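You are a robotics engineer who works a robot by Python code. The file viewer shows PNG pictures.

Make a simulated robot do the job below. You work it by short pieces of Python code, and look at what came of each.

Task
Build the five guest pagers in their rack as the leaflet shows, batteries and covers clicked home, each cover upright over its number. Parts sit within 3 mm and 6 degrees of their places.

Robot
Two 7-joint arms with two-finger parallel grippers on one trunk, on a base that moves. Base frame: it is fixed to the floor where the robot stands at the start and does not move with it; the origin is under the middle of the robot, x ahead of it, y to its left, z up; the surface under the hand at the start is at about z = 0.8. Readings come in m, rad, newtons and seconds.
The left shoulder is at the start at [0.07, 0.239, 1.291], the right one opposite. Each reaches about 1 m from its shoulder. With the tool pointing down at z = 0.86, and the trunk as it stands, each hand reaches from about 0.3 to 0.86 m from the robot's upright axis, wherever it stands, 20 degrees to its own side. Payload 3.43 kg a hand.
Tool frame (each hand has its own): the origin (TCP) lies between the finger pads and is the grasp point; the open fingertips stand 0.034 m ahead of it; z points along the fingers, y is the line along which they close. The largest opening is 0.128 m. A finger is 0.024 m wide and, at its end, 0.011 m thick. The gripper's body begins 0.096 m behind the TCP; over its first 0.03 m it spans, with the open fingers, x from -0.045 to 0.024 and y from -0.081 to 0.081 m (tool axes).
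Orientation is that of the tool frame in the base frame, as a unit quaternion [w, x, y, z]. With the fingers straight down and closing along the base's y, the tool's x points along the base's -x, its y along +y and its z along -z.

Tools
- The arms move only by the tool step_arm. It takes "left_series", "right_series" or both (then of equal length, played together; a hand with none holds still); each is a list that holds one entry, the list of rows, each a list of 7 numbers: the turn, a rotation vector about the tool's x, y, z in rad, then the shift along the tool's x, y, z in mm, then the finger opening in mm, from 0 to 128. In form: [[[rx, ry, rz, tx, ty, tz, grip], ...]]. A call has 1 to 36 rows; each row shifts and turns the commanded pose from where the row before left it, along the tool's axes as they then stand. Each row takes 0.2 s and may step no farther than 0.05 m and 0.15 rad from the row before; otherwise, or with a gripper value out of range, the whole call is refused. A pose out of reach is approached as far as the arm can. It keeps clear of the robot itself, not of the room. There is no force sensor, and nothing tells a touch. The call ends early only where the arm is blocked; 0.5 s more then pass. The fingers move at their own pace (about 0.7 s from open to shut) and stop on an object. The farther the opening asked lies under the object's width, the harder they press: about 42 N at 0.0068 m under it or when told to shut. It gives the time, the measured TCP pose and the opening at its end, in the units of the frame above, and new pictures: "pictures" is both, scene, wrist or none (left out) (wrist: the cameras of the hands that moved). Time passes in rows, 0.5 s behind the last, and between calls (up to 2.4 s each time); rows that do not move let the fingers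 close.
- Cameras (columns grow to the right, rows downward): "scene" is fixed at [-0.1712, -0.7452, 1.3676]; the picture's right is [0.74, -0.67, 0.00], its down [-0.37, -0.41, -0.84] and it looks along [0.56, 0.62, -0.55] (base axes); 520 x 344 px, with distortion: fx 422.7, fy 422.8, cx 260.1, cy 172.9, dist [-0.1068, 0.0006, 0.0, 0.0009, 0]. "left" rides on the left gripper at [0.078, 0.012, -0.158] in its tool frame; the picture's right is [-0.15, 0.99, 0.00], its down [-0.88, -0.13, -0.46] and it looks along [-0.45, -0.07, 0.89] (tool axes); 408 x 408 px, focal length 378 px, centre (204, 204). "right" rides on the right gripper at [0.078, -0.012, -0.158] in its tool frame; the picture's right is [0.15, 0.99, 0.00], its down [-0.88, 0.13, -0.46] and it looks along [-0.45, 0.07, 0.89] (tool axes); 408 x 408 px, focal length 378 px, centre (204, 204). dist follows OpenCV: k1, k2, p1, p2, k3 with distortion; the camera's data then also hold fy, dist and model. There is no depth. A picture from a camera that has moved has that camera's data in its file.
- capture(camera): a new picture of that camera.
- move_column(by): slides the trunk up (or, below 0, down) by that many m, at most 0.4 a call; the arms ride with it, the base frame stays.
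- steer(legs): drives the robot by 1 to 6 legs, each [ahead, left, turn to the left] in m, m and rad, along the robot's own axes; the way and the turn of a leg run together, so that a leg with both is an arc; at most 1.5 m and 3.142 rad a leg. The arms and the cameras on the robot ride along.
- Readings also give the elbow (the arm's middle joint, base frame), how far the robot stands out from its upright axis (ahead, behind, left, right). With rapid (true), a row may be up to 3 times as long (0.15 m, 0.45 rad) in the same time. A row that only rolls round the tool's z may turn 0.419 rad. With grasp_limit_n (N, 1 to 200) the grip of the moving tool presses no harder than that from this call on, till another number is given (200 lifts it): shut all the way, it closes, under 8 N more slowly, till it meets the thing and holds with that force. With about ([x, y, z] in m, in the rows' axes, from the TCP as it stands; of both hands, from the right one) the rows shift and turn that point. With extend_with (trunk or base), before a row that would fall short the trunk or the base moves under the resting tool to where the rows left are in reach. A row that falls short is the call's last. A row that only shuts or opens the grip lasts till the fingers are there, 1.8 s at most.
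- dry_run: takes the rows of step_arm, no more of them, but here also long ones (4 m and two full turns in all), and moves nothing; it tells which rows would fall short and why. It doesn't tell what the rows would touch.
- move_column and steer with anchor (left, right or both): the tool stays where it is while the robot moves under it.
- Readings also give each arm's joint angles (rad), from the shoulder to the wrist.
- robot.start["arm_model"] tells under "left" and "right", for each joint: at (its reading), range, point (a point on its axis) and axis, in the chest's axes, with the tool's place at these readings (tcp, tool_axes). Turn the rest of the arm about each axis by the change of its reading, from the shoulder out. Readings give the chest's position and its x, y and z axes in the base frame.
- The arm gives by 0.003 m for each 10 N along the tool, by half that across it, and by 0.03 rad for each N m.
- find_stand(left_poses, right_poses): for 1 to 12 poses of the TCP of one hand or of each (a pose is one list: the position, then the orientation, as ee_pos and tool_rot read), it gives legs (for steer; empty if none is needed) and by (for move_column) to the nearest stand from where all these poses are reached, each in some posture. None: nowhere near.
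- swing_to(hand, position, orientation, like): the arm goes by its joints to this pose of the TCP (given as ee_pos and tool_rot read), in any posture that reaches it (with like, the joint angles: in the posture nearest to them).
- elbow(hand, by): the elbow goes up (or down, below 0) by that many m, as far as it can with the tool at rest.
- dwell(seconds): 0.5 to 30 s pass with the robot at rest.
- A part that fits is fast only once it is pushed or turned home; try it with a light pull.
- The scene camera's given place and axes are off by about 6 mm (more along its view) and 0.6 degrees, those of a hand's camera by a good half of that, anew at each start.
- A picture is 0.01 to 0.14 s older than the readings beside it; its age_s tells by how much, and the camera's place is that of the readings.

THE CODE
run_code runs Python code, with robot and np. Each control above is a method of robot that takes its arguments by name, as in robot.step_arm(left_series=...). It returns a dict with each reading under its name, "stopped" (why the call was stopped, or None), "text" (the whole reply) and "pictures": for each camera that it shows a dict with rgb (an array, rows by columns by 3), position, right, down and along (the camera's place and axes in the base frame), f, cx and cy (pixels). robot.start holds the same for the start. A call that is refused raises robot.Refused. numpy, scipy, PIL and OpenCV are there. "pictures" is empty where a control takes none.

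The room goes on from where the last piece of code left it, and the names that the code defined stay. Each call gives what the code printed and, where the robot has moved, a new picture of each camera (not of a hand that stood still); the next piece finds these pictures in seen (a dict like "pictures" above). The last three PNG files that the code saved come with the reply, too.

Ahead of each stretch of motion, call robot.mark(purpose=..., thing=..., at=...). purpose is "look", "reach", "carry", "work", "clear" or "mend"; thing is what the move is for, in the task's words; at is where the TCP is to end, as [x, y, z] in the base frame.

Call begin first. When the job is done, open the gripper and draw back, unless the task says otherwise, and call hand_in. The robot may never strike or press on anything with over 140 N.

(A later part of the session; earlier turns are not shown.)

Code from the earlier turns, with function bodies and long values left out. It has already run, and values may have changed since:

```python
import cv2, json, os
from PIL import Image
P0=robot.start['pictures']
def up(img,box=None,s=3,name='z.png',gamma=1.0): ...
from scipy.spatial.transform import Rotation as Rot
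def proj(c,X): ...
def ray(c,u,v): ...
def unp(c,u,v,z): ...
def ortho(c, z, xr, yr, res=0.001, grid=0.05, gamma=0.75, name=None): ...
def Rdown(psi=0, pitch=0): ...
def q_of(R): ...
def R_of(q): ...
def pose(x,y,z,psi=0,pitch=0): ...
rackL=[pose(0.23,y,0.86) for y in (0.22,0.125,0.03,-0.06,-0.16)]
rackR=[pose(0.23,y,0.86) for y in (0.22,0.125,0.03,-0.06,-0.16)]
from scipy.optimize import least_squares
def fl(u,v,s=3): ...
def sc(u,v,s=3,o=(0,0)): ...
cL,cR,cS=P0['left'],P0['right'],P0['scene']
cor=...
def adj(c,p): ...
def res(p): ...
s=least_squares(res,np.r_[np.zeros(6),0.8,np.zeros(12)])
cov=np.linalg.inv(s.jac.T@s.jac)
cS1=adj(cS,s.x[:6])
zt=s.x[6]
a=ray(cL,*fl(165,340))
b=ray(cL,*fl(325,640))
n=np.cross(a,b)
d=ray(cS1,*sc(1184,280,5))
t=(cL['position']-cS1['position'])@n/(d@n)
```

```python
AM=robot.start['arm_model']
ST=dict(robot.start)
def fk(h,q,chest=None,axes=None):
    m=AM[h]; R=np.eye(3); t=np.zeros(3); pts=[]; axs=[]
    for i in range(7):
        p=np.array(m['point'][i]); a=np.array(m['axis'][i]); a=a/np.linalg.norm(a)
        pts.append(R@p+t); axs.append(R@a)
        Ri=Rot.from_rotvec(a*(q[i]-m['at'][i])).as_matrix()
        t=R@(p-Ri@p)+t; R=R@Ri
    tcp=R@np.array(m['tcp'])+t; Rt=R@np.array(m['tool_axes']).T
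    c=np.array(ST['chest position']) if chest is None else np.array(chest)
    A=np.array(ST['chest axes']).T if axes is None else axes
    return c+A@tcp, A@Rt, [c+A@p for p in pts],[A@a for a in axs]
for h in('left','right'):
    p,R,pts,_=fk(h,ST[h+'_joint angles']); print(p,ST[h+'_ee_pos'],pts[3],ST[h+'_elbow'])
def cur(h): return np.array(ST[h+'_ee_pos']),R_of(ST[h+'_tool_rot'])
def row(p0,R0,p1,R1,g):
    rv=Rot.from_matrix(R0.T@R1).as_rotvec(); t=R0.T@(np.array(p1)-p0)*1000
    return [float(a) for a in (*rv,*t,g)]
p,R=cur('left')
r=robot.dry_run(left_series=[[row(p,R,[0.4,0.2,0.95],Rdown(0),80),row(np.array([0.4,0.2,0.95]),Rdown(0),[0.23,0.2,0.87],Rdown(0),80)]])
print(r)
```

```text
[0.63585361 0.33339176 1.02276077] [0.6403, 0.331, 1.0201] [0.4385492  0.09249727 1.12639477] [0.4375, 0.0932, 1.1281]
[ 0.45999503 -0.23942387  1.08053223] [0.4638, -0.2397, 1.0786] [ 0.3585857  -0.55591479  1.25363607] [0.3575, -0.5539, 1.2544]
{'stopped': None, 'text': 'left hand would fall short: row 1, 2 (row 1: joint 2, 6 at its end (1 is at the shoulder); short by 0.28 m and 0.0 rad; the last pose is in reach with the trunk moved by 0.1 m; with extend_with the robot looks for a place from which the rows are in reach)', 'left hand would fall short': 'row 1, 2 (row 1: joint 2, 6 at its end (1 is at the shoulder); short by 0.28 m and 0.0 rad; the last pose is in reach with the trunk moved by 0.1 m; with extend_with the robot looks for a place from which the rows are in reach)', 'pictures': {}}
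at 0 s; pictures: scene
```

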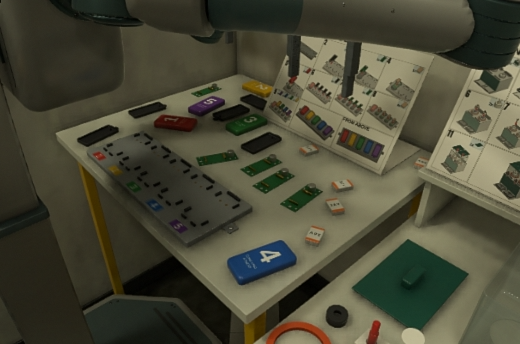

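```python
def rod(a,th):
    K=np.array([[0,-a[2],a[1]],[a[2],0,-a[0]],[-a[1],a[0],0]]); return np.eye(3)+np.sin(th)*K+(1-np.cos(th))*K@K
MM={h:dict(p=np.array(AM[h]['point']),a=np.array(AM[h]['axis'])/np.linalg.norm(AM[h]['axis'],axis=1)[:,None],at=np.array(AM[h]['at']),rg=np.array(AM[h]['range']),tcp=np.array(AM[h]['tcp']),T=np.array(AM[h]['tool_axes']).T) for h in AM}
def fkc(h,q):
    m=MM[h]; R=np.eye(3); t=np.zeros(3); pts=np.zeros((7,3)); axs=np.zeros((7,3))
    for i in range(7):
        p=m['p'][i]; a=m['a'][i]; pts[i]=R@p+t; axs[i]=R@a
        Ri=rod(a,q[i]-m['at'][i]); t=R@(p-Ri@p)+t; R=R@Ri
    return R@m['tcp']+t,R@m['T'],pts,axs
def jac(h,q):
    p,R,pts,axs=fkc(h,q); return p,R,pts,np.vstack([np.cross(axs,p-pts).T,axs.T])
def ik(h,q,pt,Rt,it=40):
    q=np.array(q,float)
    for _ in range(it):
        p,R,pts,J=jac(h,q); e=np.r_[pt-p,Rot.from_matrix(Rt@R.T).as_rotvec()]
        if np.abs(e).max()<1e-5: return q,pts
        dq=J.T@np.linalg.solve(J@J.T+1e-4*np.eye(6),e); q+=dq*min(1,0.4/np.abs(dq).max())
    return None,None
def family(h,q0,pt,Rt,step=0.08,n=130):
    q,pts=ik(h,q0,pt,Rt,100); out=[]
    if q is None: return out
    prev=None; qs=q.copy()
    for k in range(n):
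        _,_,pts,J=jac(h,q); v=np.linalg.svd(J)[2][-1]
        if prev is not None and v@prev<0: v=-v
        prev=v; out.append((q.copy(),pts[3].copy()))
        q2,_=ik(h,q+v*step*2,pt,Rt)
        if q2 is None: break
        q=q2
    return out
def wrap(h,q): 
    rg=MM[h]['rg']; mid=rg.mean(1); return (q-mid+np.pi)%(2*np.pi)-np.pi+mid
def margin(h,q,n=6):
    q=wrap(h,q); rg=MM[h]['rg']; return np.minimum(q-rg[:,0],rg[:,1]-q)[:n].min()
def scan(h,P,R,chest,q0=None,pr=True,ymax=0.37):
    fam=family(h,MM[h]['at'] if q0 is None else q0,np.array(P)-chest,R,n=90)
    ok=[(margin(h,q),wrap(h,q),e+chest) for q,e in fam if margin(h,q)>0 and (e+chest)[1]<ymax]
    if not ok: return None
    return max(ok,key=lambda a:a[0])
np.set_printoptions(precision=3,suppress=True,linewidth=170)
import time;t0=time.time()
for bx,bz in [(0,0.1),(-0.1,0),(-0.1,0.1),(-0.15,0),(-0.15,0.08)]:
    ch=np.array([0.005+bx,0,1.291+bz]); print('stand',bx,bz)
    for P in [(0.235,0.2,0.85),(0.235,0.2,0.95),(0.235,0.0,0.85),(0.235,-0.17,0.85),(0.205,0.325,0.84),(0.395,0.37,0.84),(0.565,0.175,0.84),(0.66,0.367,0.84),(0.76,0.245,0.84)]:
        print('  ',P,scan('left',P,Rdown(0),ch))
print(time.time()-t0)
```

```text
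stand 0 0.1
   (0.235, 0.2, 0.85) (np.float64(0.09499697120870731), array([-0.469, -0.225,  0.017,  2.397, -0.207, -1.912, -0.188]), array([-0.088,  0.145,  1.004]))
   (0.235, 0.2, 0.95) None
   (0.235, 0.0, 0.85) (np.float64(0.34242536839891224), array([ 0.781,  0.243, -1.877,  2.171,  0.675, -1.65 ,  2.016]), array([0.362, 0.313, 1.085]))
   (0.235, -0.17, 0.85) None
   (0.205, 0.325, 0.84) (np.float64(0.12715192050533242), array([-0.539,  0.045,  0.265,  2.386,  0.179, -1.87 , -0.154]), array([-0.121,  0.268,  1.008]))
   (0.395, 0.37, 0.84) (np.float64(0.10466380919474316), array([ 1.443, -0.268,  2.461,  2.012, -0.931, -0.842, -2.052]), array([0.482, 0.147, 1.315]))
   (0.565, 0.175, 0.84) (np.float64(0.2471549739307073), array([ 0.484,  0.334, -0.671,  1.57 ,  0.555, -1.76 ,  0.64 ]), array([0.285, 0.362, 1.04 ]))
   (0.66, 0.367, 0.84) (np.float64(0.319099100237624), array([ 0.645, -0.064,  0.533,  1.14 , -0.362, -1.688, -0.452]), array([0.351, 0.23 , 1.067]))
   (0.76, 0.245, 0.84) (np.float64(0.4425849317010291), array([ 1.124,  0.216, -1.504,  0.477,  1.39 , -1.175,  0.284]), array([0.455, 0.3  , 1.211]))
stand -0.1 0
   (0.235, 0.2, 0.85) None
   (0.235, 0.2, 0.95) None
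   (0.235, 0.0, 0.85) (np.float64(0.3118973350358174), array([ 1.039,  0.27 , -1.707,  2.201,  0.999, -1.655,  1.942]), array([0.331, 0.324, 1.075]))
   (0.235, -0.17, 0.85) None
   (0.205, 0.325, 0.84) (np.float64(0.02618969811137012), array([ 1.565, -0.375,  2.487,  2.457, -0.779, -1.046, -2.306]), array([0.375, 0.102, 1.265]))
   (0.395, 0.37, 0.84) (np.float64(0.01833040823003579), array([ 0.597, -0.383,  0.878,  1.934, -0.756, -1.968, -1.051]), array([0.217, 0.104, 0.968]))
   (0.565, 0.175, 0.84) (np.float64(0.2879071649889222), array([ 1.593,  0.363, -2.278,  1.37 ,  1.767, -0.898,  0.929]), array([0.379, 0.37 , 1.281]))
   (0.66, 0.367, 0.84) (np.float64(0.3652457807526537), array([ 0.954,  0.331, -0.442,  0.772,  0.546, -1.642,  0.049]), array([0.322, 0.367, 1.08 ]))
   (0.76, 0.245, 0.84) None
stand -0.1 0.1
   (0.235, 0.2, 0.85) (np.float64(0.03525549114429266), array([-0.185, -0.366,  0.165,  2.221, -0.35 , -1.949, -0.374]), array([-0.071,  0.092,  0.99 ]))
   (0.235, 0.2, 0.95) None
   (0.235, 0.0, 0.85) (np.float64(0.5002391778071815), array([ 0.978,  0.265, -1.88 ,  2.013,  0.854, -1.447,  1.887]), array([0.315, 0.322, 1.149]))
   (0.235, -0.17, 0.85) (np.float64(0.3065511869802407), array([ 0.742, -0.095, -1.605,  1.628,  0.752, -1.66 ,  1.699]), array([0.256, 0.167, 1.08 ]))
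   (0.205, 0.325, 0.84) (np.float64(0.07913303047832931), array([-0.301,  0.272,  0.059,  2.235,  0.295, -1.928,  0.129]), array([-0.12 ,  0.357,  0.988]))
   (0.395, 0.37, 0.84) (np.float64(0.13183747027455994), array([ 0.344, -0.228,  0.658,  1.75 , -0.407, -1.875, -0.717]), array([0.138, 0.163, 1.004]))
   (0.565, 0.175, 0.84) (np.float64(0.5767146319337335), array([ 0.882,  0.372, -1.157,  1.163,  0.943, -1.43 ,  0.702]), array([0.296, 0.368, 1.142]))
   (0.66, 0.367, 0.84) None
   (0.76, 0.245, 0.84) None
stand -0.15 0
   (0.235, 0.2, 0.85) None
   (0.235, 0.2, 0.95) None
   (0.235, 0.0, 0.85) (np.float64(0.4205743508175739), array([ 1.148,  0.285, -1.747,  2.093,  1.077, -1.53 ,  1.854]), array([0.301, 0.33 , 1.115]))
   (0.235, -0.17, 0.85) (np.float64(0.3004681102235212), array([ 0.994, -0.101, -1.577,  1.704,  1.01 , -1.693,  1.772]), array([0.275, 0.165, 1.062]))
   (0.205, 0.325, 0.84) (np.float64(0.03575190744129647), array([ 1.658, -0.366,  2.516,  2.344, -0.893, -0.896, -2.18 ]), array([0.327, 0.105, 1.302]))
   (0.395, 0.37, 0.84) (np.float64(0.11081110365121388), array([ 1.683, -0.291,  2.389,  1.778, -1.521, -0.78 , -1.459]), array([0.336, 0.139, 1.316]))
   (0.565, 0.175, 0.84) (np.float64(0.6618907303124), array([ 1.4  ,  0.371, -1.904,  1.126,  1.596, -1.151,  0.777]), array([0.323, 0.367, 1.213]))
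   (0.66, 0.367, 0.84) None
   (0.76, 0.245, 0.84) None
stand -0.15 0.08
   (0.235, 0.2, 0.85) None
   (0.235, 0.2, 0.95) None
   (0.235, 0.0, 0.85) (np.float64(0.5612349701493338), array([ 1.056,  0.276, -1.84 ,  1.952,  0.955, -1.412,  1.796]), array([0.282, 0.327, 1.158]))
   (0.235, -0.17, 0.85) (np.float64(0.3080935245807666), array([ 0.817, -0.093, -1.555,  1.568,  0.822, -1.645,  1.627]), array([0.23 , 0.168, 1.083]))
   (0.205, 0.325, 0.84) (np.float64(0.029360519388727024), array([ 1.463, -0.372,  2.51 ,  2.182, -0.789, -0.9  , -2.144]), array([0.321, 0.103, 1.303]))
   (0.395, 0.37, 0.84) (np.float64(0.15593596846108354), array([ 0.488, -0.245,  0.716,  1.637, -0.513, -1.845, -0.744]), array([0.14 , 0.157, 1.012]))
   (0.565, 0.175, 0.84) (np.float64(0.7210021184647513), array([ 1.146,  0.32 , -1.592,  0.94 ,  1.326, -1.216,  0.669]), array([0.3  , 0.344, 1.2  ]))
   (0.66, 0.367, 0.84) None
   (0.76, 0.245, 0.84) None
5.5148444175720215
at 0 s; pictures: none, as the robot has not moved
```

```python
up(P0['scene']['rgb'],(0,140,300,344),5,'b.png',0.5)
for z in (0.2,0.25,0.3,0.35):
    print(z,[unp(cS1,*sc(*a),z)[:2] for a in [(252,932),(345,885),(535,893),(668,1030)]])
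# legs: top of the legs
print('legs',unp(cS1,*sc(255,495),0.73),unp(cS1,*sc(765,970),0.76),unp(cS1,*sc(1245,600),0.72))
# chest front edge, assuming it is at x=0.1..0.14
def unpx(c,u,v,x,k=0):
    d=ray(c,u,v); return c['position']+d*(x-c['position'][k])/d[k]
for x in(0.08,0.1,0.12,0.14): print(x,unpx(cS1,*sc(370,230),x),unpx(cS1,*sc(130,335),x))
items=dict(s1=(0.235,0.2),s3=(0.235,0.012),s4=(0.235,-0.08),s5=(0.235,-0.172),shA=(0.205,0.325),shB=(0.395,0.37),shC=(0.565,0.175),shD=(0.68,0.17),bd5=(0.66,0.367),yel=(0.76,0.245),pur=(0.545,0.255),blue=(0.21,-0.34),bat=(0.335,-0.365))
def Rz(d): return Rot.from_euler('z',d,degrees=True).as_matrix()
def standscan(b,h,zs):
    print('stand',b,h,zs,'S',(np.r_[b,0]+Rz(h)@[0.07,-0.239,0])[:2])
    for k,xy in items.items():
      for z in ((0.84,0.95) if k in('s1','s3','s5') else (0.84,)):
        P=Rz(h).T@(np.r_[xy,z]-np.r_[b,0]); R=Rz(h).T@Rdown(0)
        r=scan('right',P,R,np.array([0.005,0,zs]),ymax=9)
        print('  ',k,z,P[:2],None if r is None else (round(r[0],2),r[1],Rz(h)@r[2]+np.r_[b,0]))
standscan((-0.16,0.04),40,1.38)
```

```text
0.2 [array([0.009, 0.324]), array([0.124, 0.315]), array([0.286, 0.156]), array([ 0.285, -0.091])]
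0.25 [array([0.002, 0.278]), array([0.112, 0.27 ]), array([0.267, 0.117]), array([ 0.266, -0.119])]
0.3 [array([-0.006,  0.232]), array([0.099, 0.224]), array([0.247, 0.078]), array([ 0.247, -0.148])]
0.35 [array([-0.013,  0.186]), array([0.087, 0.178]), array([0.228, 0.039]), array([ 0.227, -0.176])]
legs [0.148 0.323 0.73 ] [ 0.134 -0.414  0.76 ] [ 0.702 -0.397  0.72 ]
0.08 [ 0.08  -0.196  1.152] [0.08  0.331 0.918]
0.1 [ 0.1   -0.151  1.134] [0.1   0.418 0.882]
0.12 [ 0.12  -0.106  1.117] [0.12  0.506 0.845]
0.14 [ 0.14  -0.061  1.099] [0.14  0.593 0.809]
stand (-0.16, 0.04) 40 1.38 S [ 0.047 -0.098]
   s1 0.84 [ 0.405 -0.131] (np.float64(0.48), array([ 1.209,  0.532, -2.074,  2.029, -2.203,  1.146, -0.724]), array([ 0.441, -0.018,  1.232]))
   s1 0.95 [ 0.405 -0.131] (np.float64(0.28), array([ 1.574,  0.481, -2.239,  2.233, -2.016,  1.057, -0.575]), array([0.459, 0.02 , 1.364]))
   s3 0.84 [ 0.285 -0.275] (np.float64(0.19), array([ 1.225,  0.878, -2.366,  2.32 , -2.569,  1.07 , -0.627]), array([ 0.453, -0.168,  1.262]))
   s3 0.95 [ 0.285 -0.275] None
   s4 0.84 [ 0.225 -0.346] (np.float64(0.14), array([ 1.059,  1.169, -2.286,  2.368, -2.704,  1.046, -0.823]), array([ 0.413, -0.292,  1.27 ]))
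   s5 0.84 [ 0.166 -0.416] (np.float64(0.17), array([ 1.032, -0.119,  2.376,  2.347,  2.551,  1.452,  1.314]), array([0.301, 0.153, 1.143]))
   s5 0.95 [ 0.166 -0.416] None
   shA 0.84 [ 0.463 -0.016] (np.float64(0.69), array([ 1.133,  0.292, -1.877,  1.751, -2.082,  1.254, -0.836]), array([0.395, 0.072, 1.196]))
   shB 0.84 [ 0.637 -0.104] (np.float64(0.74), array([ 1.127,  0.341, -1.671,  1.263, -1.908,  1.22 , -1.44 ]), array([0.405, 0.056, 1.202]))
   shC 0.84 [ 0.642 -0.363] (np.float64(0.87), array([ 1.144,  0.73 , -1.698,  1.251, -1.761,  1.088, -1.855]), array([ 0.451, -0.099,  1.238]))
   shD 0.84 [ 0.727 -0.44 ] (np.float64(0.54), array([ 0.939,  0.449, -0.74 ,  0.576, -2.291,  1.357, -2.478]), array([ 0.409, -0.01 ,  1.168]))
   bd5 0.84 [ 0.838 -0.277] None
   yel 0.84 [ 0.837 -0.434] None
   pur 0.84 [ 0.678 -0.288] (np.float64(0.84), array([ 1.12 ,  0.566, -1.609,  1.131, -1.808,  1.163, -1.823]), array([ 0.438, -0.033,  1.216]))
   blue 0.84 [ 0.039 -0.529] (np.float64(0.08), array([-1.033,  1.697, -0.727,  2.171,  2.783,  0.562, -0.47 ]), array([ 0.352, -0.399,  1.377]))
   bat 0.84 [ 0.119 -0.628] (np.float64(0.55), array([ 0.627,  1.723, -1.971,  1.92 , -2.316,  0.321, -1.733]), array([ 0.298, -0.445,  1.402]))
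at 0 s; pictures: b.png
```

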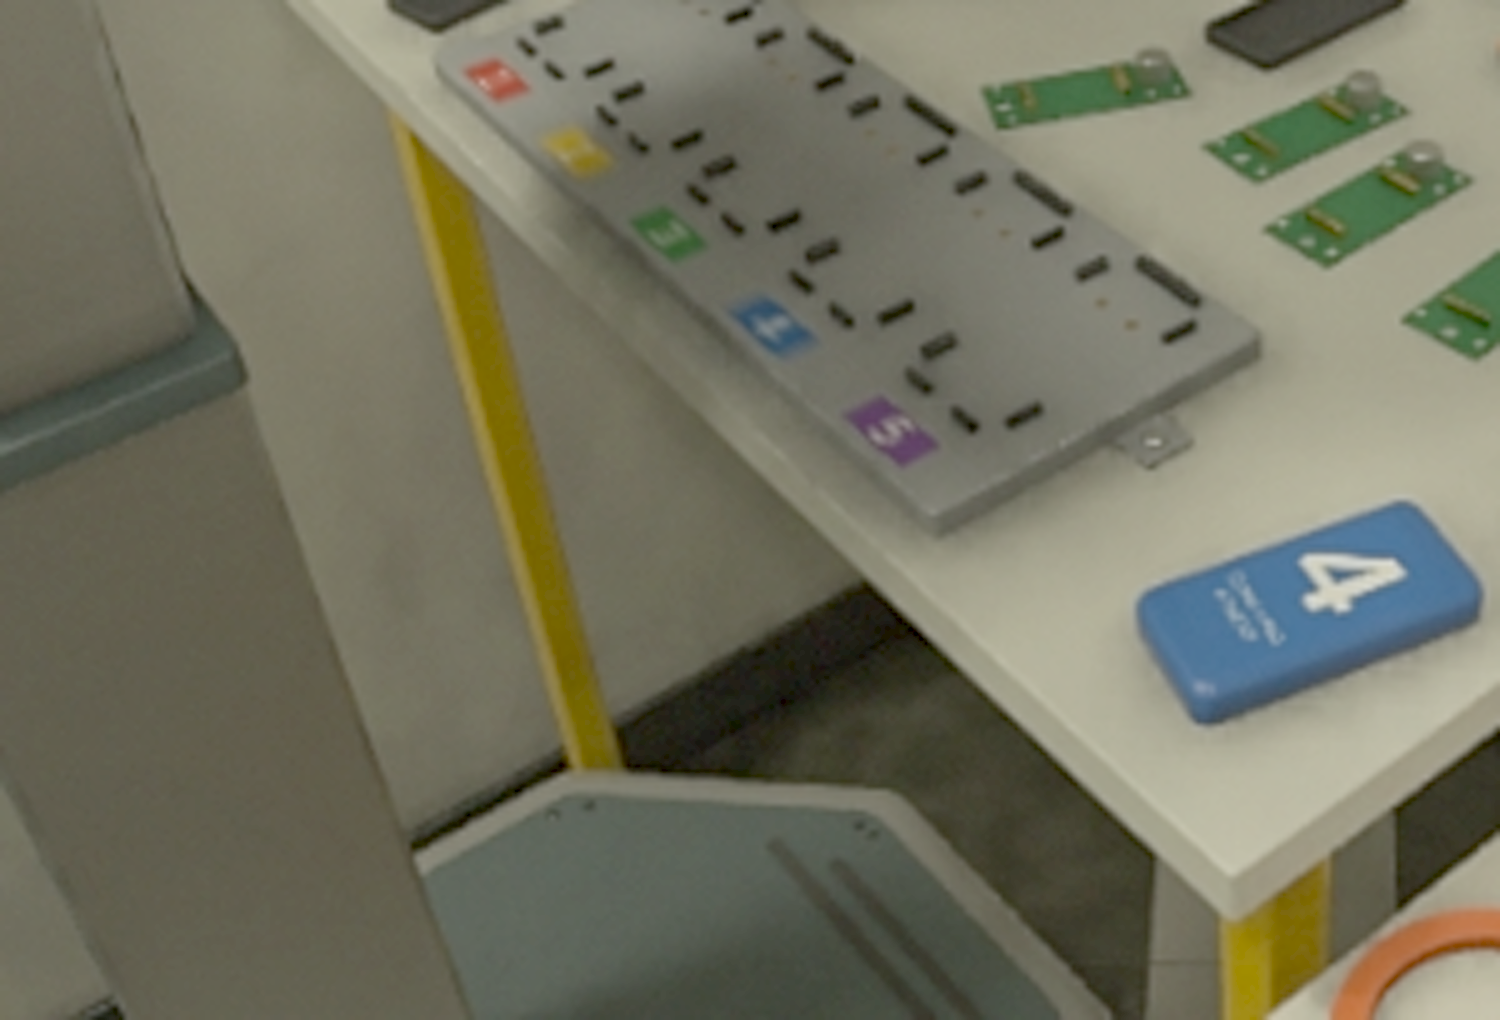

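```python
def simpath(h,q0,q1,chest,n=11):
    for s in np.linspace(0,1,n):
        q=np.array(q0)*(1-s)+np.array(q1)*s; p,R,pts,_=fkc(h,q); p=p+chest; pts=pts+chest
        body=np.array([p+R@[x,y,z] for x in(-0.045,0.11) for y in(-0.081,0.081) for z in(-0.1,-0.16)]+[p+R@[0,y,0.034] for y in(-0.075,0.075)])
        print(round(s,1),'tcp',p,'elb',pts[3],'wr',pts[5],'ymax',body[:,1].max().round(3),'zmin',body[:,2].min().round(3),'toolz',R[:,2])
qL=np.array(ST['left_joint angles'])
ch=np.array([0.005,0,1.37])
for q1 in ([-0.5,0.05,0,1.5,0,-1.0,0],[-0.75,0.05,0,2.2,0,-1.45,0]):
    print(q1); simpath('left',qL,q1,ch)
standscan((-0.248,0.019),45,1.37)
```

```text
[-0.5, 0.05, 0, 1.5, 0, -1.0, 0]
0.0 tcp [0.637 0.335 1.104] elb [0.439 0.094 1.207] wr [0.635 0.336 1.34 ] ymax 0.417 zmin 1.07 toolz [ 0.006 -0.002 -1.   ]
0.1 tcp [0.635 0.364 1.042] elb [0.414 0.111 1.149] wr [0.631 0.337 1.276] ymax 0.442 zmin 0.999 toolz [ 0.017  0.113 -0.993]
0.2 tcp [0.628 0.385 0.979] elb [0.379 0.128 1.095] wr [0.62  0.336 1.21 ] ymax 0.466 zmin 0.931 toolz [ 0.033  0.21  -0.977]
0.3 tcp [0.613 0.399 0.917] elb [0.335 0.145 1.047] wr [0.6   0.332 1.143] ymax 0.48 zmin 0.863 toolz [ 0.054  0.284 -0.957]
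0.4 tcp [0.59  0.404 0.853] elb [0.283 0.162 1.006] wr [0.571 0.326 1.075] ymax 0.486 zmin 0.796 toolz [ 0.08   0.329 -0.941]
0.5 tcp [0.556 0.4   0.789] elb [0.225 0.178 0.975] wr [0.531 0.318 1.009] ymax 0.482 zmin 0.731 toolz [ 0.105  0.345 -0.933]
0.6 tcp [0.509 0.387 0.724] elb [0.161 0.195 0.953] wr [0.48  0.309 0.945] ymax 0.469 zmin 0.667 toolz [ 0.123  0.33  -0.936]
0.7 tcp [0.446 0.366 0.663] elb [0.094 0.212 0.943] wr [0.417 0.298 0.887] ymax 0.448 zmin 0.608 toolz [ 0.126  0.288 -0.949]
0.8 tcp [0.368 0.34  0.608] elb [0.026 0.228 0.943] wr [0.342 0.287 0.837] ymax 0.42 zmin 0.558 toolz [ 0.109  0.223 -0.969]
0.9 tcp [0.273 0.308 0.564] elb [-0.041  0.245  0.955] wr [0.256 0.276 0.797] ymax 0.387 zmin 0.519 toolz [ 0.069  0.139 -0.988]
1.0 tcp [0.162 0.275 0.535] elb [-0.105  0.262  0.979] wr [0.161 0.264 0.77 ] ymax 0.354 zmin 0.497 toolz [ 0.005  0.043 -0.999]
[-0.75, 0.05, 0, 2.2, 0, -1.45, 0]
0.0 tcp [0.637 0.335 1.104] elb [0.439 0.094 1.207] wr [0.635 0.336 1.34 ] ymax 0.417 zmin 1.07 toolz [ 0.006 -0.002 -1.   ]
0.1 tcp [0.613 0.368 1.041] elb [0.408 0.111 1.141] wr [0.611 0.346 1.276] ymax 0.445 zmin 1.0 toolz [ 0.005  0.094 -0.996]
0.2 tcp [0.582 0.395 0.984] elb [0.365 0.128 1.08 ] wr [0.581 0.35  1.216] ymax 0.474 zmin 0.937 toolz [ 0.006  0.189 -0.982]
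0.3 tcp [0.547 0.414 0.934] elb [0.31  0.145 1.028] wr [0.544 0.35  1.161] ymax 0.494 zmin 0.881 toolz [ 0.014  0.272 -0.962]
0.4 tcp [0.509 0.424 0.889] elb [0.246 0.162 0.987] wr [0.502 0.344 1.111] ymax 0.505 zmin 0.833 toolz [ 0.03   0.335 -0.942]
0.5 tcp [0.466 0.423 0.848] elb [0.174 0.178 0.959] wr [0.453 0.335 1.067] ymax 0.505 zmin 0.79 toolz [ 0.054  0.372 -0.927]
0.6 tcp [0.418 0.411 0.81 ] elb [0.098 0.195 0.944] wr [0.399 0.323 1.028] ymax 0.493 zmin 0.752 toolz [ 0.079  0.374 -0.924]
0.7 tcp [0.362 0.388 0.777] elb [0.02  0.212 0.945] wr [0.34  0.307 0.997] ymax 0.47 zmin 0.72 toolz [ 0.096  0.341 -0.935]
0.8 tcp [0.297 0.354 0.749] elb [-0.058  0.228  0.96 ] wr [0.275 0.29  0.975] ymax 0.436 zmin 0.696 toolz [ 0.095  0.271 -0.958]
0.9 tcp [0.221 0.312 0.73 ] elb [-0.131  0.245  0.99 ] wr [0.205 0.272 0.962] ymax 0.391 zmin 0.684 toolz [ 0.066  0.168 -0.984]
1.0 tcp [0.135 0.262 0.726] elb [-0.197  0.262  1.034] wr [0.134 0.253 0.962] ymax 0.343 zmin 0.69 toolz [ 0.005  0.035 -0.999]
stand (-0.248, 0.019) 45 1.37 S [-0.03  -0.101]
   s1 0.84 [ 0.47  -0.214] (np.float64(0.59), array([ 1.21 ,  0.718, -1.96 ,  1.921, -2.086,  1.11 , -0.975]), array([ 0.377, -0.06 ,  1.24 ]))
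   s1 0.95 [ 0.47  -0.214] (np.float64(0.4), array([ 1.548,  0.732, -2.123,  2.11 , -1.898,  1.101, -0.896]), array([ 0.396, -0.05 ,  1.348]))
   s3 0.84 [ 0.337 -0.346] (np.float64(0.31), array([ 1.253,  1.089, -2.231,  2.203, -2.359,  0.975, -0.936]), array([ 0.374, -0.215,  1.284]))
   s3 0.95 [ 0.337 -0.346] (np.float64(0.09), array([ 1.625,  1.18 , -2.368,  2.419, -2.161,  1.087, -0.978]), array([ 0.374, -0.243,  1.359]))
   s4 0.84 [ 0.272 -0.412] (np.float64(0.26), array([ 1.162,  1.322, -2.225,  2.25 , -2.463,  0.914, -1.068]), array([ 0.338, -0.31 ,  1.302]))
   s5 0.84 [ 0.206 -0.477] (np.float64(0.28), array([ 1.066,  1.535, -2.223,  2.232, -2.525,  0.779, -1.228]), array([ 0.29 , -0.383,  1.334]))
   s5 0.95 [ 0.206 -0.477] (np.float64(0.06), array([ 1.855,  1.967, -2.491,  2.452, -2.167,  1.265, -1.726]), array([ 0.16 , -0.48 ,  1.305]))
   shA 0.84 [ 0.537 -0.104] (np.float64(0.75), array([ 1.17 ,  0.453, -1.82 ,  1.66 , -1.991,  1.203, -1.025]), array([0.34 , 0.045, 1.21 ]))
   shB 0.84 [ 0.703 -0.206] (np.float64(0.8), array([ 1.147,  0.404, -1.609,  1.03 , -1.809,  1.202, -1.679]), array([0.33 , 0.064, 1.204]))
   shC 0.84 [ 0.685 -0.465] (np.float64(0.86), array([ 1.122,  0.711, -1.576,  0.893, -1.653,  1.129, -2.155]), array([ 0.371, -0.06 ,  1.222]))
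   shD 0.84 [ 0.763 -0.549] None
   bd5 0.84 [ 0.888 -0.396] None
   yel 0.84 [ 0.873 -0.553] None
   pur 0.84 [ 0.728 -0.394] (np.float64(0.7), array([ 1.069,  0.529, -1.336,  0.738, -1.843,  1.24 , -2.152]), array([0.345, 0.009, 1.194]))
   blue 0.84 [ 0.07  -0.578] (np.float64(0.2), array([ 0.964,  1.801, -2.361,  2.082, -2.663,  0.421, -1.393]), array([ 0.215, -0.452,  1.395]))
   bat 0.84 [ 0.141 -0.684] (np.float64(0.74), array([ 0.454,  1.729, -1.753,  1.772, -1.752,  0.283, -2.197]), array([ 0.257, -0.418,  1.401]))
at 0 s; pictures: none, as the robot has not moved
```

```python
from scipy.spatial.transform import Slerp
def rows_through(p,R,wps,g0=None):
    out=[]
    for (P,Rn,g) in wps:
        out.append(row(p,R,P,Rn,g)); p,R=np.array(P,float),Rn
    return out
dz=0.079
WL=[((0.58,0.30,1.00),15),((0.42,0.27,0.93),25),((0.28,0.27,0.87),20),((0.15,0.27,0.74),5),((0.05,0.27,0.62),0)]
p,R=cur('left')
r=robot.dry_run(left_series=[rows_through(p,R,[((P[0],P[1],P[2]-dz),Rdown(0,pt),60) for P,pt in WL])]); print(r['text'])
# own min-norm simulation
def simcart(h,q,wps,chest,A=np.eye(3),n=15,pr=True):
    q=np.array(q,float); p,R,_,_=fkc(h,q)
    for P,Rn in wps:
        P=A.T@(np.array(P)-chest); Rn=A.T@Rn
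        sl=Slerp([0,1],Rot.from_matrix([R,Rn]))
        for s in np.linspace(0,1,n)[1:]:
            q2,pts=ik(h,q,p+(P-p)*s,sl(s).as_matrix())
            if q2 is None: print('fail'); return q
            q=q2
        p,R=P,Rn
        if pr: print(A@P+chest,q,'m',round(margin(h,q,7),2),'elb',A@pts[3]+chest)
    return q
simcart('left',qL,[(P,Rdown(0,pt)) for P,pt in WL],ch);
```

```text
left hand would fall short: row 1, 2, 3, 4, 5 (row 1: the arm would meet the robot's body; short by 0.116 m and 0.262 rad; another posture of the arm reaches the last pose; with extend_with the robot looks for a place from which the rows are in reach)
[0.58 0.3  1.  ] [ 0.83  -0.606  0.979  1.999 -0.82  -1.771 -1.065] m -0.2 elb [0.354 0.019 1.137]
[0.42 0.27 0.93] [ 0.468 -0.816  1.123  2.429 -0.357 -1.67  -1.286] m -0.41 elb [ 0.225 -0.051  1.097]
[0.28 0.27 0.87] [ 0.198 -0.856  1.288  2.52  -0.068 -1.656 -1.393] m -0.45 elb [ 0.14  -0.062  1.074]
[0.15 0.27 0.74] [ 0.011 -0.831  1.4    2.24  -0.055 -1.407 -1.447] m -0.43 elb [ 0.08  -0.054  1.058]
[0.05 0.27 0.62] [-0.117 -0.725  1.464  1.858  0.047 -1.126 -1.511] m -0.32 elb [ 0.034 -0.019  1.03 ]
at 0 s; pictures: scene
```

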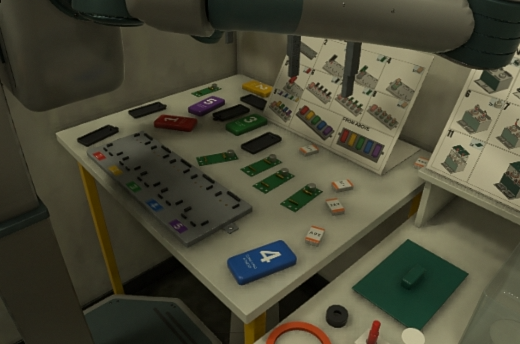

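```python
for q1 in ([0.15,0.05,-0.55,2.35,0,0.5,-0.98],[0.3,0.0,-0.6,2.3,-0.5,0.2,-0.98],[0.3,-0.1,-0.6,2.3,-1.1,0.0,-0.98],[0.3,-0.1,-0.6,2.35,-1.1,-0.4,-0.98]):
    print(q1); simpath('left',qL,q1,ch,8)
    p,R,pts,_=fkc('left',q1); b=np.array([-0.248,0.019,0])
    print('  at stand', Rz(45)@(p+ch)+b, Rz(45)@(pts[3]+ch)+b, Rz(45)@(pts[5]+ch)+b, 'cam',Rz(45)@(p+R@[0.09,0,-0.16]+ch)+b,'camrob',p+R@[0.09,0,-0.16]+ch)
```

```text
[0.15, 0.05, -0.55, 2.35, 0, 0.5, -0.98]
0.0 tcp [0.637 0.335 1.104] elb [0.439 0.094 1.207] wr [0.635 0.336 1.34 ] ymax 0.417 zmin 1.07 toolz [ 0.006 -0.002 -1.   ]
0.1 tcp [0.687 0.425 1.14 ] elb [0.422 0.117 1.159] wr [0.61  0.33  1.342] ymax 0.507 zmin 1.08 toolz [ 0.327  0.401 -0.856]
0.3 tcp [0.729 0.455 1.225] elb [0.397 0.138 1.112] wr [0.585 0.306 1.338] ymax 0.527 zmin 1.154 toolz [ 0.613  0.629 -0.478]
0.4 tcp [0.749 0.407 1.322] elb [0.364 0.159 1.068] wr [0.558 0.269 1.323] ymax 0.46 zmin 1.195 toolz [ 0.809  0.588 -0.003]
0.6 tcp [0.725 0.297 1.396] elb [0.323 0.18  1.029] wr [0.525 0.223 1.297] ymax 0.39 zmin 1.217 toolz [0.85  0.316 0.421]
0.7 tcp [0.646 0.169 1.431] elb [0.275 0.202 0.995] wr [0.481 0.175 1.263] ymax 0.306 zmin 1.236 toolz [ 0.699 -0.025  0.714]
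0.9 tcp [0.518 0.075 1.433] elb [0.222 0.223 0.969] wr [0.423 0.131 1.224] ymax 0.246 zmin 1.244 toolz [ 0.402 -0.238  0.884]
1.0 tcp [0.375 0.051 1.42 ] elb [0.163 0.245 0.951] wr [0.352 0.097 1.189] ymax 0.202 zmin 1.246 toolz [ 0.096 -0.197  0.976]
  at stand [-0.019  0.32   1.42 ] [-0.306  0.307  0.951] [-0.068  0.337  1.189] cam [-0.022  0.417  1.263] camrob [0.441 0.122 1.263]
[0.3, 0.0, -0.6, 2.3, -0.5, 0.2, -0.98]
0.0 tcp [0.637 0.335 1.104] elb [0.439 0.094 1.207] wr [0.635 0.336 1.34 ] ymax 0.417 zmin 1.07 toolz [ 0.006 -0.002 -1.   ]
0.1 tcp [0.677 0.421 1.148] elb [0.426 0.114 1.167] wr [0.613 0.324 1.354] ymax 0.503 zmin 1.087 toolz [ 0.27   0.408 -0.872]
0.3 tcp [0.712 0.454 1.234] elb [0.407 0.132 1.127] wr [0.591 0.295 1.359] ymax 0.527 zmin 1.161 toolz [ 0.514  0.674 -0.53 ]
0.4 tcp [0.734 0.418 1.333] elb [0.381 0.15  1.089] wr [0.567 0.253 1.353] ymax 0.47 zmin 1.219 toolz [ 0.709  0.7   -0.083]
0.6 tcp [0.727 0.317 1.414] elb [0.35  0.168 1.054] wr [0.537 0.203 1.334] ymax 0.376 zmin 1.25 toolz [0.806 0.484 0.34 ]
0.7 tcp [0.674 0.181 1.456] elb [0.313 0.185 1.021] wr [0.496 0.152 1.303] ymax 0.286 zmin 1.274 toolz [0.754 0.123 0.646]
0.9 tcp [0.57  0.051 1.458] elb [0.271 0.203 0.993] wr [0.444 0.105 1.266] ymax 0.211 zmin 1.279 toolz [ 0.535 -0.23   0.813]
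1.0 tcp [ 0.425 -0.032  1.437] elb [0.224 0.222 0.97 ] wr [0.379 0.068 1.228] ymax 0.16 zmin 1.252 toolz [ 0.198 -0.425  0.883]
  at stand [0.075 0.297 1.437] [-0.247  0.334  0.97 ] [-0.029  0.335  1.228] cam [-0.002  0.41   1.314] camrob [0.451 0.103 1.314]
[0.3, -0.1, -0.6, 2.3, -1.1, 0.0, -0.98]
0.0 tcp [0.637 0.335 1.104] elb [0.439 0.094 1.207] wr [0.635 0.336 1.34 ] ymax 0.417 zmin 1.07 toolz [ 0.006 -0.002 -1.   ]
0.1 tcp [0.659 0.418 1.145] elb [0.424 0.108 1.168] wr [0.614 0.318 1.353] ymax 0.5 zmin 1.083 toolz [ 0.19   0.426 -0.885]
0.3 tcp [0.68  0.456 1.223] elb [0.404 0.12  1.13 ] wr [0.592 0.283 1.358] ymax 0.529 zmin 1.147 toolz [ 0.371  0.731 -0.572]
0.4 tcp [0.695 0.433 1.317] elb [0.378 0.132 1.092] wr [0.567 0.237 1.353] ymax 0.484 zmin 1.219 toolz [ 0.542  0.827 -0.151]
0.6 tcp [0.693 0.348 1.399] elb [0.347 0.144 1.057] wr [0.535 0.185 1.336] ymax 0.372 zmin 1.253 toolz [0.671 0.691 0.27 ]
0.7 tcp [0.66  0.221 1.45 ] elb [0.311 0.155 1.025] wr [0.493 0.132 1.309] ymax 0.298 zmin 1.281 toolz [0.709 0.375 0.597]
0.9 tcp [0.584 0.081 1.464] elb [0.269 0.167 0.997] wr [0.439 0.084 1.278] ymax 0.206 zmin 1.283 toolz [ 0.613 -0.014  0.79 ]
1.0 tcp [ 0.462 -0.037  1.448] elb [0.222 0.179 0.974] wr [0.373 0.046 1.246] ymax 0.123 zmin 1.264 toolz [ 0.376 -0.351  0.857]
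  at stand [0.104 0.32  1.448] [-0.217  0.303  0.974] [-0.017  0.316  1.246] cam [-0.029  0.385  1.34 ] camrob [0.414 0.104 1.34 ]
[0.3, -0.1, -0.6, 2.35, -1.1, -0.4, -0.98]
0.0 tcp [0.637 0.335 1.104] elb [0.439 0.094 1.207] wr [0.635 0.336 1.34 ] ymax 0.417 zmin 1.07 toolz [ 0.006 -0.002 -1.   ]
0.1 tcp [0.65  0.409 1.14 ] elb [0.424 0.108 1.168] wr [0.612 0.318 1.355] ymax 0.492 zmin 1.081 toolz [ 0.163  0.385 -0.908]
0.3 tcp [0.664 0.446 1.206] elb [0.404 0.12  1.13 ] wr [0.588 0.285 1.361] ymax 0.522 zmin 1.132 toolz [ 0.323  0.683 -0.656]
0.4 tcp [0.676 0.432 1.285] elb [0.378 0.132 1.092] wr [0.561 0.239 1.356] ymax 0.492 zmin 1.206 toolz [ 0.487  0.82  -0.303]
0.6 tcp [0.677 0.368 1.357] elb [0.347 0.144 1.057] wr [0.527 0.187 1.341] ymax 0.405 zmin 1.236 toolz [0.636 0.768 0.071]
0.7 tcp [0.657 0.265 1.409] elb [0.311 0.155 1.025] wr [0.483 0.135 1.316] ymax 0.307 zmin 1.252 toolz [0.736 0.551 0.394]
0.9 tcp [0.604 0.144 1.433] elb [0.269 0.167 0.997] wr [0.428 0.089 1.285] ymax 0.238 zmin 1.266 toolz [0.745 0.232 0.625]
1.0 tcp [0.512 0.03  1.435] elb [0.222 0.179 0.974] wr [0.361 0.053 1.255] ymax 0.16 zmin 1.256 toolz [ 0.641 -0.1    0.761]
  at stand [0.093 0.402 1.435] [-0.217  0.303  0.974] [-0.03   0.312  1.255] cam [-0.053  0.405  1.324] camrob [0.411 0.135 1.324]
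at 0 s; pictures: none, as the robot has not moved
```

```python
from scipy.optimize import minimize
def bodypts(h,q,chest):
    p,R,pts,_=fkc(h,q); p=p+chest; pts=pts+chest
    g=np.array([p+R@[x,y,z] for x in(-0.045,0.024) for y in(-0.081,0.081) for z in(-0.1,-0.15)]+[p+R@[0.11,y,z] for y in(-0.04,0.04) for z in(-0.14,-0.19)]+[p+R@[0,y,0.034] for y in(-0.075,0.075)])
    sp=np.array([pts[3],pts[5],(pts[3]+pts[5])/2])
    return np.vstack([g,sp]),np.r_[np.zeros(len(g)),0.07,0.06,0.06]
def cost(q1,back=0.26,pr=False):
    c=0; ym=0; zm=9
    for s in np.linspace(0,1,13):
        X,r=bodypts('left',qL*(1-s)+q1*s,ch)
        ym=max(ym,(X[:,1]+r).max())
        pen=np.minimum(X[:,0]+r-(0.115+back-0.04),0.88-(X[:,2]-r)); c+=100*np.sum(np.maximum(pen,0)**2)
        pen=np.minimum(0.15-(X[:,0]-r),0.165-(X[:,1]-r)); c+=100*np.sum(np.maximum(pen,0)**2)
    X,r=bodypts('left',q1,ch); yf=((X@Rz(45).T)[:,1]+0.019+r).max()
    c+=10*max(0,ym-0.43)**2+100*max(0,yf-0.37)**2
    rg=MM['left']['rg']; c+=np.sum(np.maximum(0,0.15-np.minimum(q1-rg[:,0],rg[:,1]-q1))**2)*10
    c+=1e-4*np.sum((q1-qL)**2)
    if pr: print('ym',ym,'yf',yf,'c',c)
    return c
for q0 in ([-0.75,0.05,0,2.2,0,-1.45,0],[-0.8,0.05,0,2.3,-1,-1.8,-1],[-0.9,0.0,-0.2,2.3,0.5,-1.5,-1]):
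    o=minimize(cost,q0,method='BFGS',options=dict(maxiter=60)); print(o.x); cost(o.x,pr=True)
simpath('left',qL,o.x,ch)
```

```text
[-0.963  0.738 -0.891  2.238 -0.781 -1.788 -1.138]
ym 0.5801441116080632 yf 0.3140643843062076 c 0.2295197791945419
[-0.912  0.29  -0.281  2.364 -0.831 -1.873 -2.531]
ym 0.5473594625565719 yf 0.3711259401933401 c 0.16466864114555022
[-1.159  1.277  0.048  2.601  0.301 -1.556 -1.036]
ym 0.7568771466448374 yf 0.5288624543935608 c 4.40633119735334
0.0 tcp [0.637 0.335 1.104] elb [0.439 0.094 1.207] wr [0.635 0.336 1.34 ] ymax 0.417 zmin 1.07 toolz [ 0.006 -0.002 -1.   ]
0.1 tcp [0.581 0.445 1.038] elb [0.409 0.162 1.119] wr [0.583 0.408 1.271] ymax 0.524 zmin 0.993 toolz [-0.009  0.155 -0.988]
0.2 tcp [0.513 0.542 1.004] elb [0.349 0.232 1.045] wr [0.522 0.46  1.225] ymax 0.624 zmin 0.946 toolz [-0.037  0.348 -0.937]
0.3 tcp [0.45  0.619 1.   ] elb [0.269 0.302 0.995] wr [0.462 0.491 1.198] ymax 0.701 zmin 0.931 toolz [-0.052  0.542 -0.839]
0.4 tcp [0.403 0.669 1.016] elb [0.178 0.37  0.975] wr [0.409 0.503 1.184] ymax 0.746 zmin 0.94 toolz [-0.024  0.703 -0.711]
0.5 tcp [0.377 0.689 1.033] elb [0.089 0.434 0.987] wr [0.364 0.5   1.173] ymax 0.757 zmin 0.956 toolz [ 0.057  0.802 -0.595]
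0.6 tcp [0.364 0.68  1.036] elb [0.013 0.494 1.028] wr [0.323 0.485 1.163] ymax 0.734 zmin 0.964 toolz [ 0.175  0.825 -0.538]
0.7 tcp [0.348 0.646 1.017] elb [-0.041  0.546  1.089] wr [0.281 0.463 1.151] ymax 0.682 zmin 0.955 toolz [ 0.28   0.774 -0.568]
0.8 tcp [0.309 0.596 0.98 ] elb [-0.066  0.591  1.161] wr [0.236 0.439 1.14 ] ymax 0.625 zmin 0.931 toolz [ 0.31   0.664 -0.68 ]
0.9 tcp [0.236 0.538 0.941] elb [-0.061  0.626  1.232] wr [0.185 0.415 1.136] ymax 0.598 zmin 0.909 toolz [ 0.217  0.524 -0.824]
1.0 tcp [0.13  0.484 0.925] elb [-0.029  0.651  1.291] wr [0.132 0.394 1.143] ymax 0.572 zmin 0.877 toolz [-0.011  0.383 -0.924]
at 0 s; pictures: none, as the robot has not moved
```

```python
def cost2(x,back=0.26,pr=False):
    qm,q1=x[:7],x[7:]
    c=0; ym=0
    for a,b in((qL,qm),(qm,q1)):
      for s in np.linspace(0,1,8)[1:]:
        X,r=bodypts('left',a*(1-s)+b*s,ch)
        c+=100*np.sum(np.maximum(X[:,1]+r-0.41,0)**2); ym=max(ym,(X[:,1]+r).max())
        pen=np.minimum(X[:,0]+r-(0.115+back-0.04),0.90-(X[:,2]-r)); c+=100*np.sum(np.maximum(pen,0)**2)
        pen=np.minimum(0.16-(X[:,0]-r),0.175-(X[:,1]-r)); c+=100*np.sum(np.maximum(pen,0)**2)
    X,r=bodypts('left',q1,ch); yf=((X@Rz(45).T)[:,1]+0.019+r).max()
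    c+=100*max(0,yf-0.365)**2
    rg=MM['left']['rg']
    for q in(qm,q1): c+=np.sum(np.maximum(0,0.15-np.minimum(q-rg[:,0],rg[:,1]-q))**2)*10
    c+=1e-3*(np.sum((qm-qL)**2)+np.sum((q1-qm)**2))
    if pr: print('ym',ym,'yf',yf,'c',c)
    return c
o=minimize(cost2,np.r_[[0.2,0.0,-0.15,2.1,0,-1.6,0],[-0.7,0.08,0,2.0,0,-1.3,0]],method='BFGS',options=dict(maxiter=50)); print(o.x); cost2(o.x,pr=True)
qm,qe=o.x[:7],o.x[7:]
simpath('left',qL,qm,ch,7); simpath('left',qm,qe,ch,7)
```

```text
[ 0.504  0.02  -0.428  2.119  1.567 -1.855 -0.089 -1.002  0.121  0.295  2.364  0.681 -1.502  0.321]
ym 0.4107905598811437 yf 0.3642425160955666 c 0.014691906878971294
0.0 tcp [0.637 0.335 1.104] elb [0.439 0.094 1.207] wr [0.635 0.336 1.34 ] ymax 0.417 zmin 1.07 toolz [ 0.006 -0.002 -1.   ]
0.2 tcp [0.702 0.323 1.142] elb [0.43  0.119 1.172] wr [0.617 0.327 1.362] ymax 0.413 zmin 1.11 toolz [ 0.363 -0.016 -0.932]
0.3 tcp [0.741 0.264 1.189] elb [0.416 0.142 1.136] wr [0.599 0.299 1.374] ymax 0.388 zmin 1.162 toolz [ 0.604 -0.147 -0.783]
0.5 tcp [0.733 0.163 1.219] elb [0.396 0.166 1.102] wr [0.579 0.257 1.371] ymax 0.332 zmin 1.197 toolz [ 0.653 -0.4   -0.643]
0.7 tcp [0.664 0.046 1.218] elb [0.371 0.189 1.068] wr [0.555 0.207 1.352] ymax 0.25 zmin 1.179 toolz [ 0.463 -0.682 -0.566]
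0.8 tcp [ 0.534 -0.045  1.193] elb [0.34  0.212 1.038] wr [0.521 0.154 1.317] ymax 0.16 zmin 1.138 toolz [ 0.055 -0.847 -0.529]
1.0 tcp [ 0.368 -0.076  1.168] elb [0.304 0.235 1.011] wr [0.475 0.106 1.272] ymax 0.132 zmin 1.09 toolz [-0.456 -0.773 -0.442]
0.0 tcp [ 0.368 -0.076  1.168] elb [0.304 0.235 1.011] wr [0.475 0.106 1.272] ymax 0.132 zmin 1.09 toolz [-0.456 -0.773 -0.442]
0.2 tcp [ 0.371 -0.057  1.101] elb [0.209 0.246 0.964] wr [0.444 0.15  1.188] ymax 0.137 zmin 1.011 toolz [-0.307 -0.878 -0.368]
0.3 tcp [ 0.357 -0.022  1.023] elb [0.104 0.257 0.943] wr [0.389 0.194 1.113] ymax 0.18 zmin 0.944 toolz [-0.136 -0.914 -0.381]
0.5 tcp [0.318 0.03  0.942] elb [-0.002  0.268  0.948] wr [0.317 0.237 1.055] ymax 0.223 zmin 0.863 toolz [ 0.006 -0.877 -0.481]
0.7 tcp [0.249 0.097 0.87 ] elb [-0.105  0.279  0.98 ] wr [0.231 0.277 1.02 ] ymax 0.274 zmin 0.79 toolz [ 0.078 -0.767 -0.637]
0.8 tcp [0.154 0.176 0.821] elb [-0.196  0.291  1.036] wr [0.14  0.315 1.011] ymax 0.344 zmin 0.75 toolz [ 0.058 -0.591 -0.804]
1.0 tcp [0.042 0.264 0.807] elb [-0.27   0.302  1.114] wr [0.053 0.35  1.027] ymax 0.409 zmin 0.753 toolz [-0.046 -0.365 -0.93 ]
at 0 s; pictures: none, as the robot has not moved
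```

```python
def ikelbow(h,P,R,chest,score,q0=None):
    fam=family(h,MM[h]['at'] if q0 is None else q0,np.array(P)-chest,R,step=0.04,n=170)
    ok=[(score(wrap(h,q),e+chest),wrap(h,q)) for q,e in fam if margin(h,q,7)>0.03]
    return min(ok,key=lambda a:a[0])[1]
qm=ikelbow('left',(0.58,0.20,0.97),Rdown(0,30),ch,lambda q,e:abs(e[1]-0.25)+e[2]); print(qm)
simpath('left',qL,qm,ch,7)
qe=np.array([-0.72,0.08,0,1.75,0,-1.03,0])
simpath('left',qm,qe,ch,9)
X,r=bodypts('left',qe,ch); print(((X@Rz(45).T)[:,1]+0.019+r).max())
simcart('left',qm,[((0.40,0.27,0.90),Rdown(0,28)),((0.26,0.28,0.82),Rdown(0,15)),((0.08,0.28,0.66),Rdown(0,0))],ch);
```

```text
[ 0.239  0.045 -0.159  2.113 -0.002 -1.829  0.164]
0.0 tcp [0.637 0.335 1.104] elb [0.439 0.094 1.207] wr [0.635 0.336 1.34 ] ymax 0.417 zmin 1.07 toolz [ 0.006 -0.002 -1.   ]
0.2 tcp [0.644 0.369 1.095] elb [0.421 0.121 1.155] wr [0.613 0.341 1.327] ymax 0.447 zmin 1.054 toolz [ 0.132  0.121 -0.984]
0.3 tcp [0.651 0.383 1.088] elb [0.394 0.148 1.105] wr [0.591 0.33  1.31 ] ymax 0.462 zmin 1.044 toolz [ 0.253  0.221 -0.942]
0.5 tcp [0.656 0.371 1.077] elb [0.358 0.175 1.059] wr [0.569 0.307 1.287] ymax 0.451 zmin 1.033 toolz [ 0.367  0.269 -0.89 ]
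0.7 tcp [0.652 0.334 1.055] elb [0.313 0.202 1.019] wr [0.543 0.275 1.256] ymax 0.414 zmin 1.014 toolz [ 0.463  0.247 -0.851]
0.8 tcp [0.63  0.274 1.018] elb [0.261 0.228 0.986] wr [0.508 0.238 1.217] ymax 0.353 zmin 0.982 toolz [ 0.517  0.153 -0.842]
1.0 tcp [0.58 0.2  0.97] elb [0.204 0.254 0.963] wr [0.462 0.2   1.174] ymax 0.281 zmin 0.941 toolz [ 0.5    0.    -0.866]
0.0 tcp [0.58 0.2  0.97] elb [0.204 0.254 0.963] wr [0.462 0.2   1.174] ymax 0.281 zmin 0.941 toolz [ 0.5    0.    -0.866]
0.1 tcp [0.549 0.208 0.904] elb [0.154 0.257 0.95 ] wr [0.445 0.208 1.116] ymax 0.289 zmin 0.874 toolz [ 0.443  0.001 -0.897]
0.2 tcp [0.509 0.217 0.841] elb [0.104 0.259 0.943] wr [0.418 0.216 1.059] ymax 0.298 zmin 0.809 toolz [ 0.383  0.005 -0.924]
0.4 tcp [0.459 0.227 0.781] elb [0.052 0.262 0.942] wr [0.382 0.224 1.005] ymax 0.308 zmin 0.748 toolz [ 0.323  0.01  -0.946]
0.5 tcp [0.399 0.237 0.727] elb [0.001 0.265 0.947] wr [0.338 0.233 0.955] ymax 0.318 zmin 0.693 toolz [ 0.261  0.017 -0.965]
0.6 tcp [0.332 0.249 0.679] elb [-0.049  0.267  0.958] wr [0.285 0.243 0.911] ymax 0.33 zmin 0.644 toolz [ 0.198  0.025 -0.98 ]
0.8 tcp [0.257 0.261 0.64 ] elb [-0.097  0.27   0.976] wr [0.225 0.252 0.874] ymax 0.341 zmin 0.604 toolz [ 0.134  0.035 -0.99 ]
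0.9 tcp [0.175 0.273 0.61 ] elb [-0.143  0.272  0.999] wr [0.158 0.262 0.845] ymax 0.354 zmin 0.573 toolz [ 0.07   0.046 -0.996]
1.0 tcp [0.088 0.286 0.591] elb [-0.186  0.275  1.027] wr [0.087 0.272 0.826] ymax 0.367 zmin 0.553 toolz [ 0.006  0.059 -0.998]
0.3692355857268887
[0.4  0.27 0.9 ] [-0.267  0.169 -0.014  2.417  0.113 -1.656  0.135] m 0.1 elb [-0.009  0.312  0.954]
[0.26 0.28 0.82] [-0.583  0.181  0.01   2.398  0.127 -1.55   0.125] m 0.12 elb [-0.134  0.318  1.   ]
[0.08 0.28 0.66] [-0.821  0.15  -0.024  1.995  0.091 -1.173  0.09 ] m 0.33 elb [-0.217  0.304  1.056]
at 0 s; pictures: none, as the robot has not moved
```

```python
SHOTS=[]
def upd(r,tag=None):
    for k,v in r.items():
        if k not in('pictures','text'): ST[k]=v
    if r.get('stopped'): print('STOPPED:',r['stopped'])
    for k,c in r.get('pictures',{}).items(): keep(k,c,tag)
    return r
def keep(k,c,tag=None):
    d=dict(c); d['cam']=k; d['tag']=tag
    if k in('left','right'): d['tp'],d['tR']=cur(k); d['grip']=ST[k+'_grip_width']
    SHOTS.append(d); return d
for k,c in P0.items(): keep(k,c,'start')
def snap(k='right',tag=None):
    r=robot.capture(camera=k); upd(r,tag); return SHOTS[-1]
robot.mark(purpose='reach',thing='stand for the rack and the first shell',at=[0.21,-0.30,1.16])
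r=upd(robot.move_column(by=0.08))
r=upd(robot.steer(legs=[[-0.25,-0.065,0]]),'back'); print(r['text'])
a=snap('left','back'); b=snap('right','back'); print(len(SHOTS))
```

```text
t: 4.5
left_ee_pos: [0.3983, 0.2671, 1.1011]
left_tool_rot: [-0.002, 0.0, 1.0, 0.001]
left_grip_width: 0.1282
left_joint angles: [1.105, -0.41, 0.909, 1.639, -1.129, -2.018, -0.983]
left_elbow: [0.1954, 0.0279, 1.2054]
right_ee_pos: [0.2221, -0.3043, 1.157]
right_tool_rot: [-0.001, 0.0, 1.0, 0.001]
right_grip_width: 0.1278
right_joint angles: [1.414, 0.899, -1.285, 2.274, -1.543, 1.758, -1.778]
right_elbow: [0.1183, -0.6213, 1.3313]
trunk travel left (down, up): [-0.849, 0.091]
robot x, y, heading: [-0.2417, -0.0653, 0.0]
stands out: [0.698, 0.299, 0.413, 0.633]
chest position: [-0.2362, -0.0662, 1.3693]
chest axes: [[1.0, 0.0005, -0.0044], [-0.0004, 1.0, 0.001], [0.0044, -0.001, 1.0]]
6
at 4 s; pictures: scene, right, left
```

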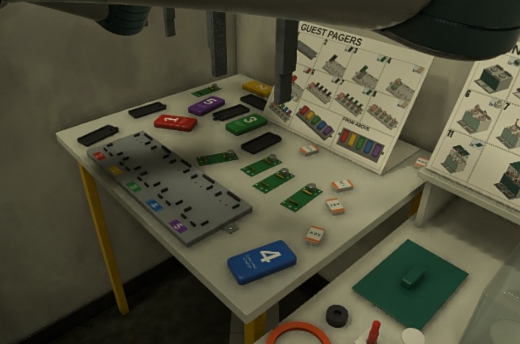

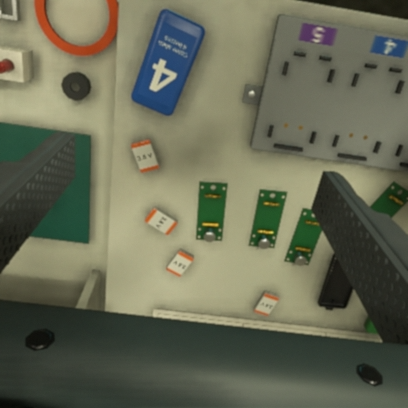

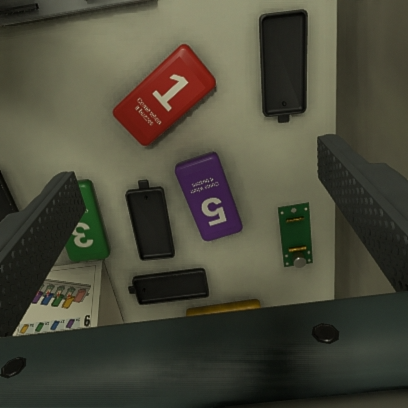

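```python
cL2,cR2=SHOTS[4],SHOTS[5]
ortho(cL2,0.803,(0.25,0.80),(-0.05,0.5),0.0005,name='a.png')
ortho(cR2,0.803,(0.1,0.68),(-0.52,0.1),0.0005,name='b.png')
# average several scene frames for a cleaner leaflet
fr=[robot.capture(camera='scene')['pictures']['scene']['rgb'].astype(float) for _ in range(8)]
Sav=np.mean(fr,0).astype(np.uint8)
up(Sav,(255,10,450,185),7,'c.png',0.8)
```

```text
at 4 s; pictures: a.png, b.png, c.png
```

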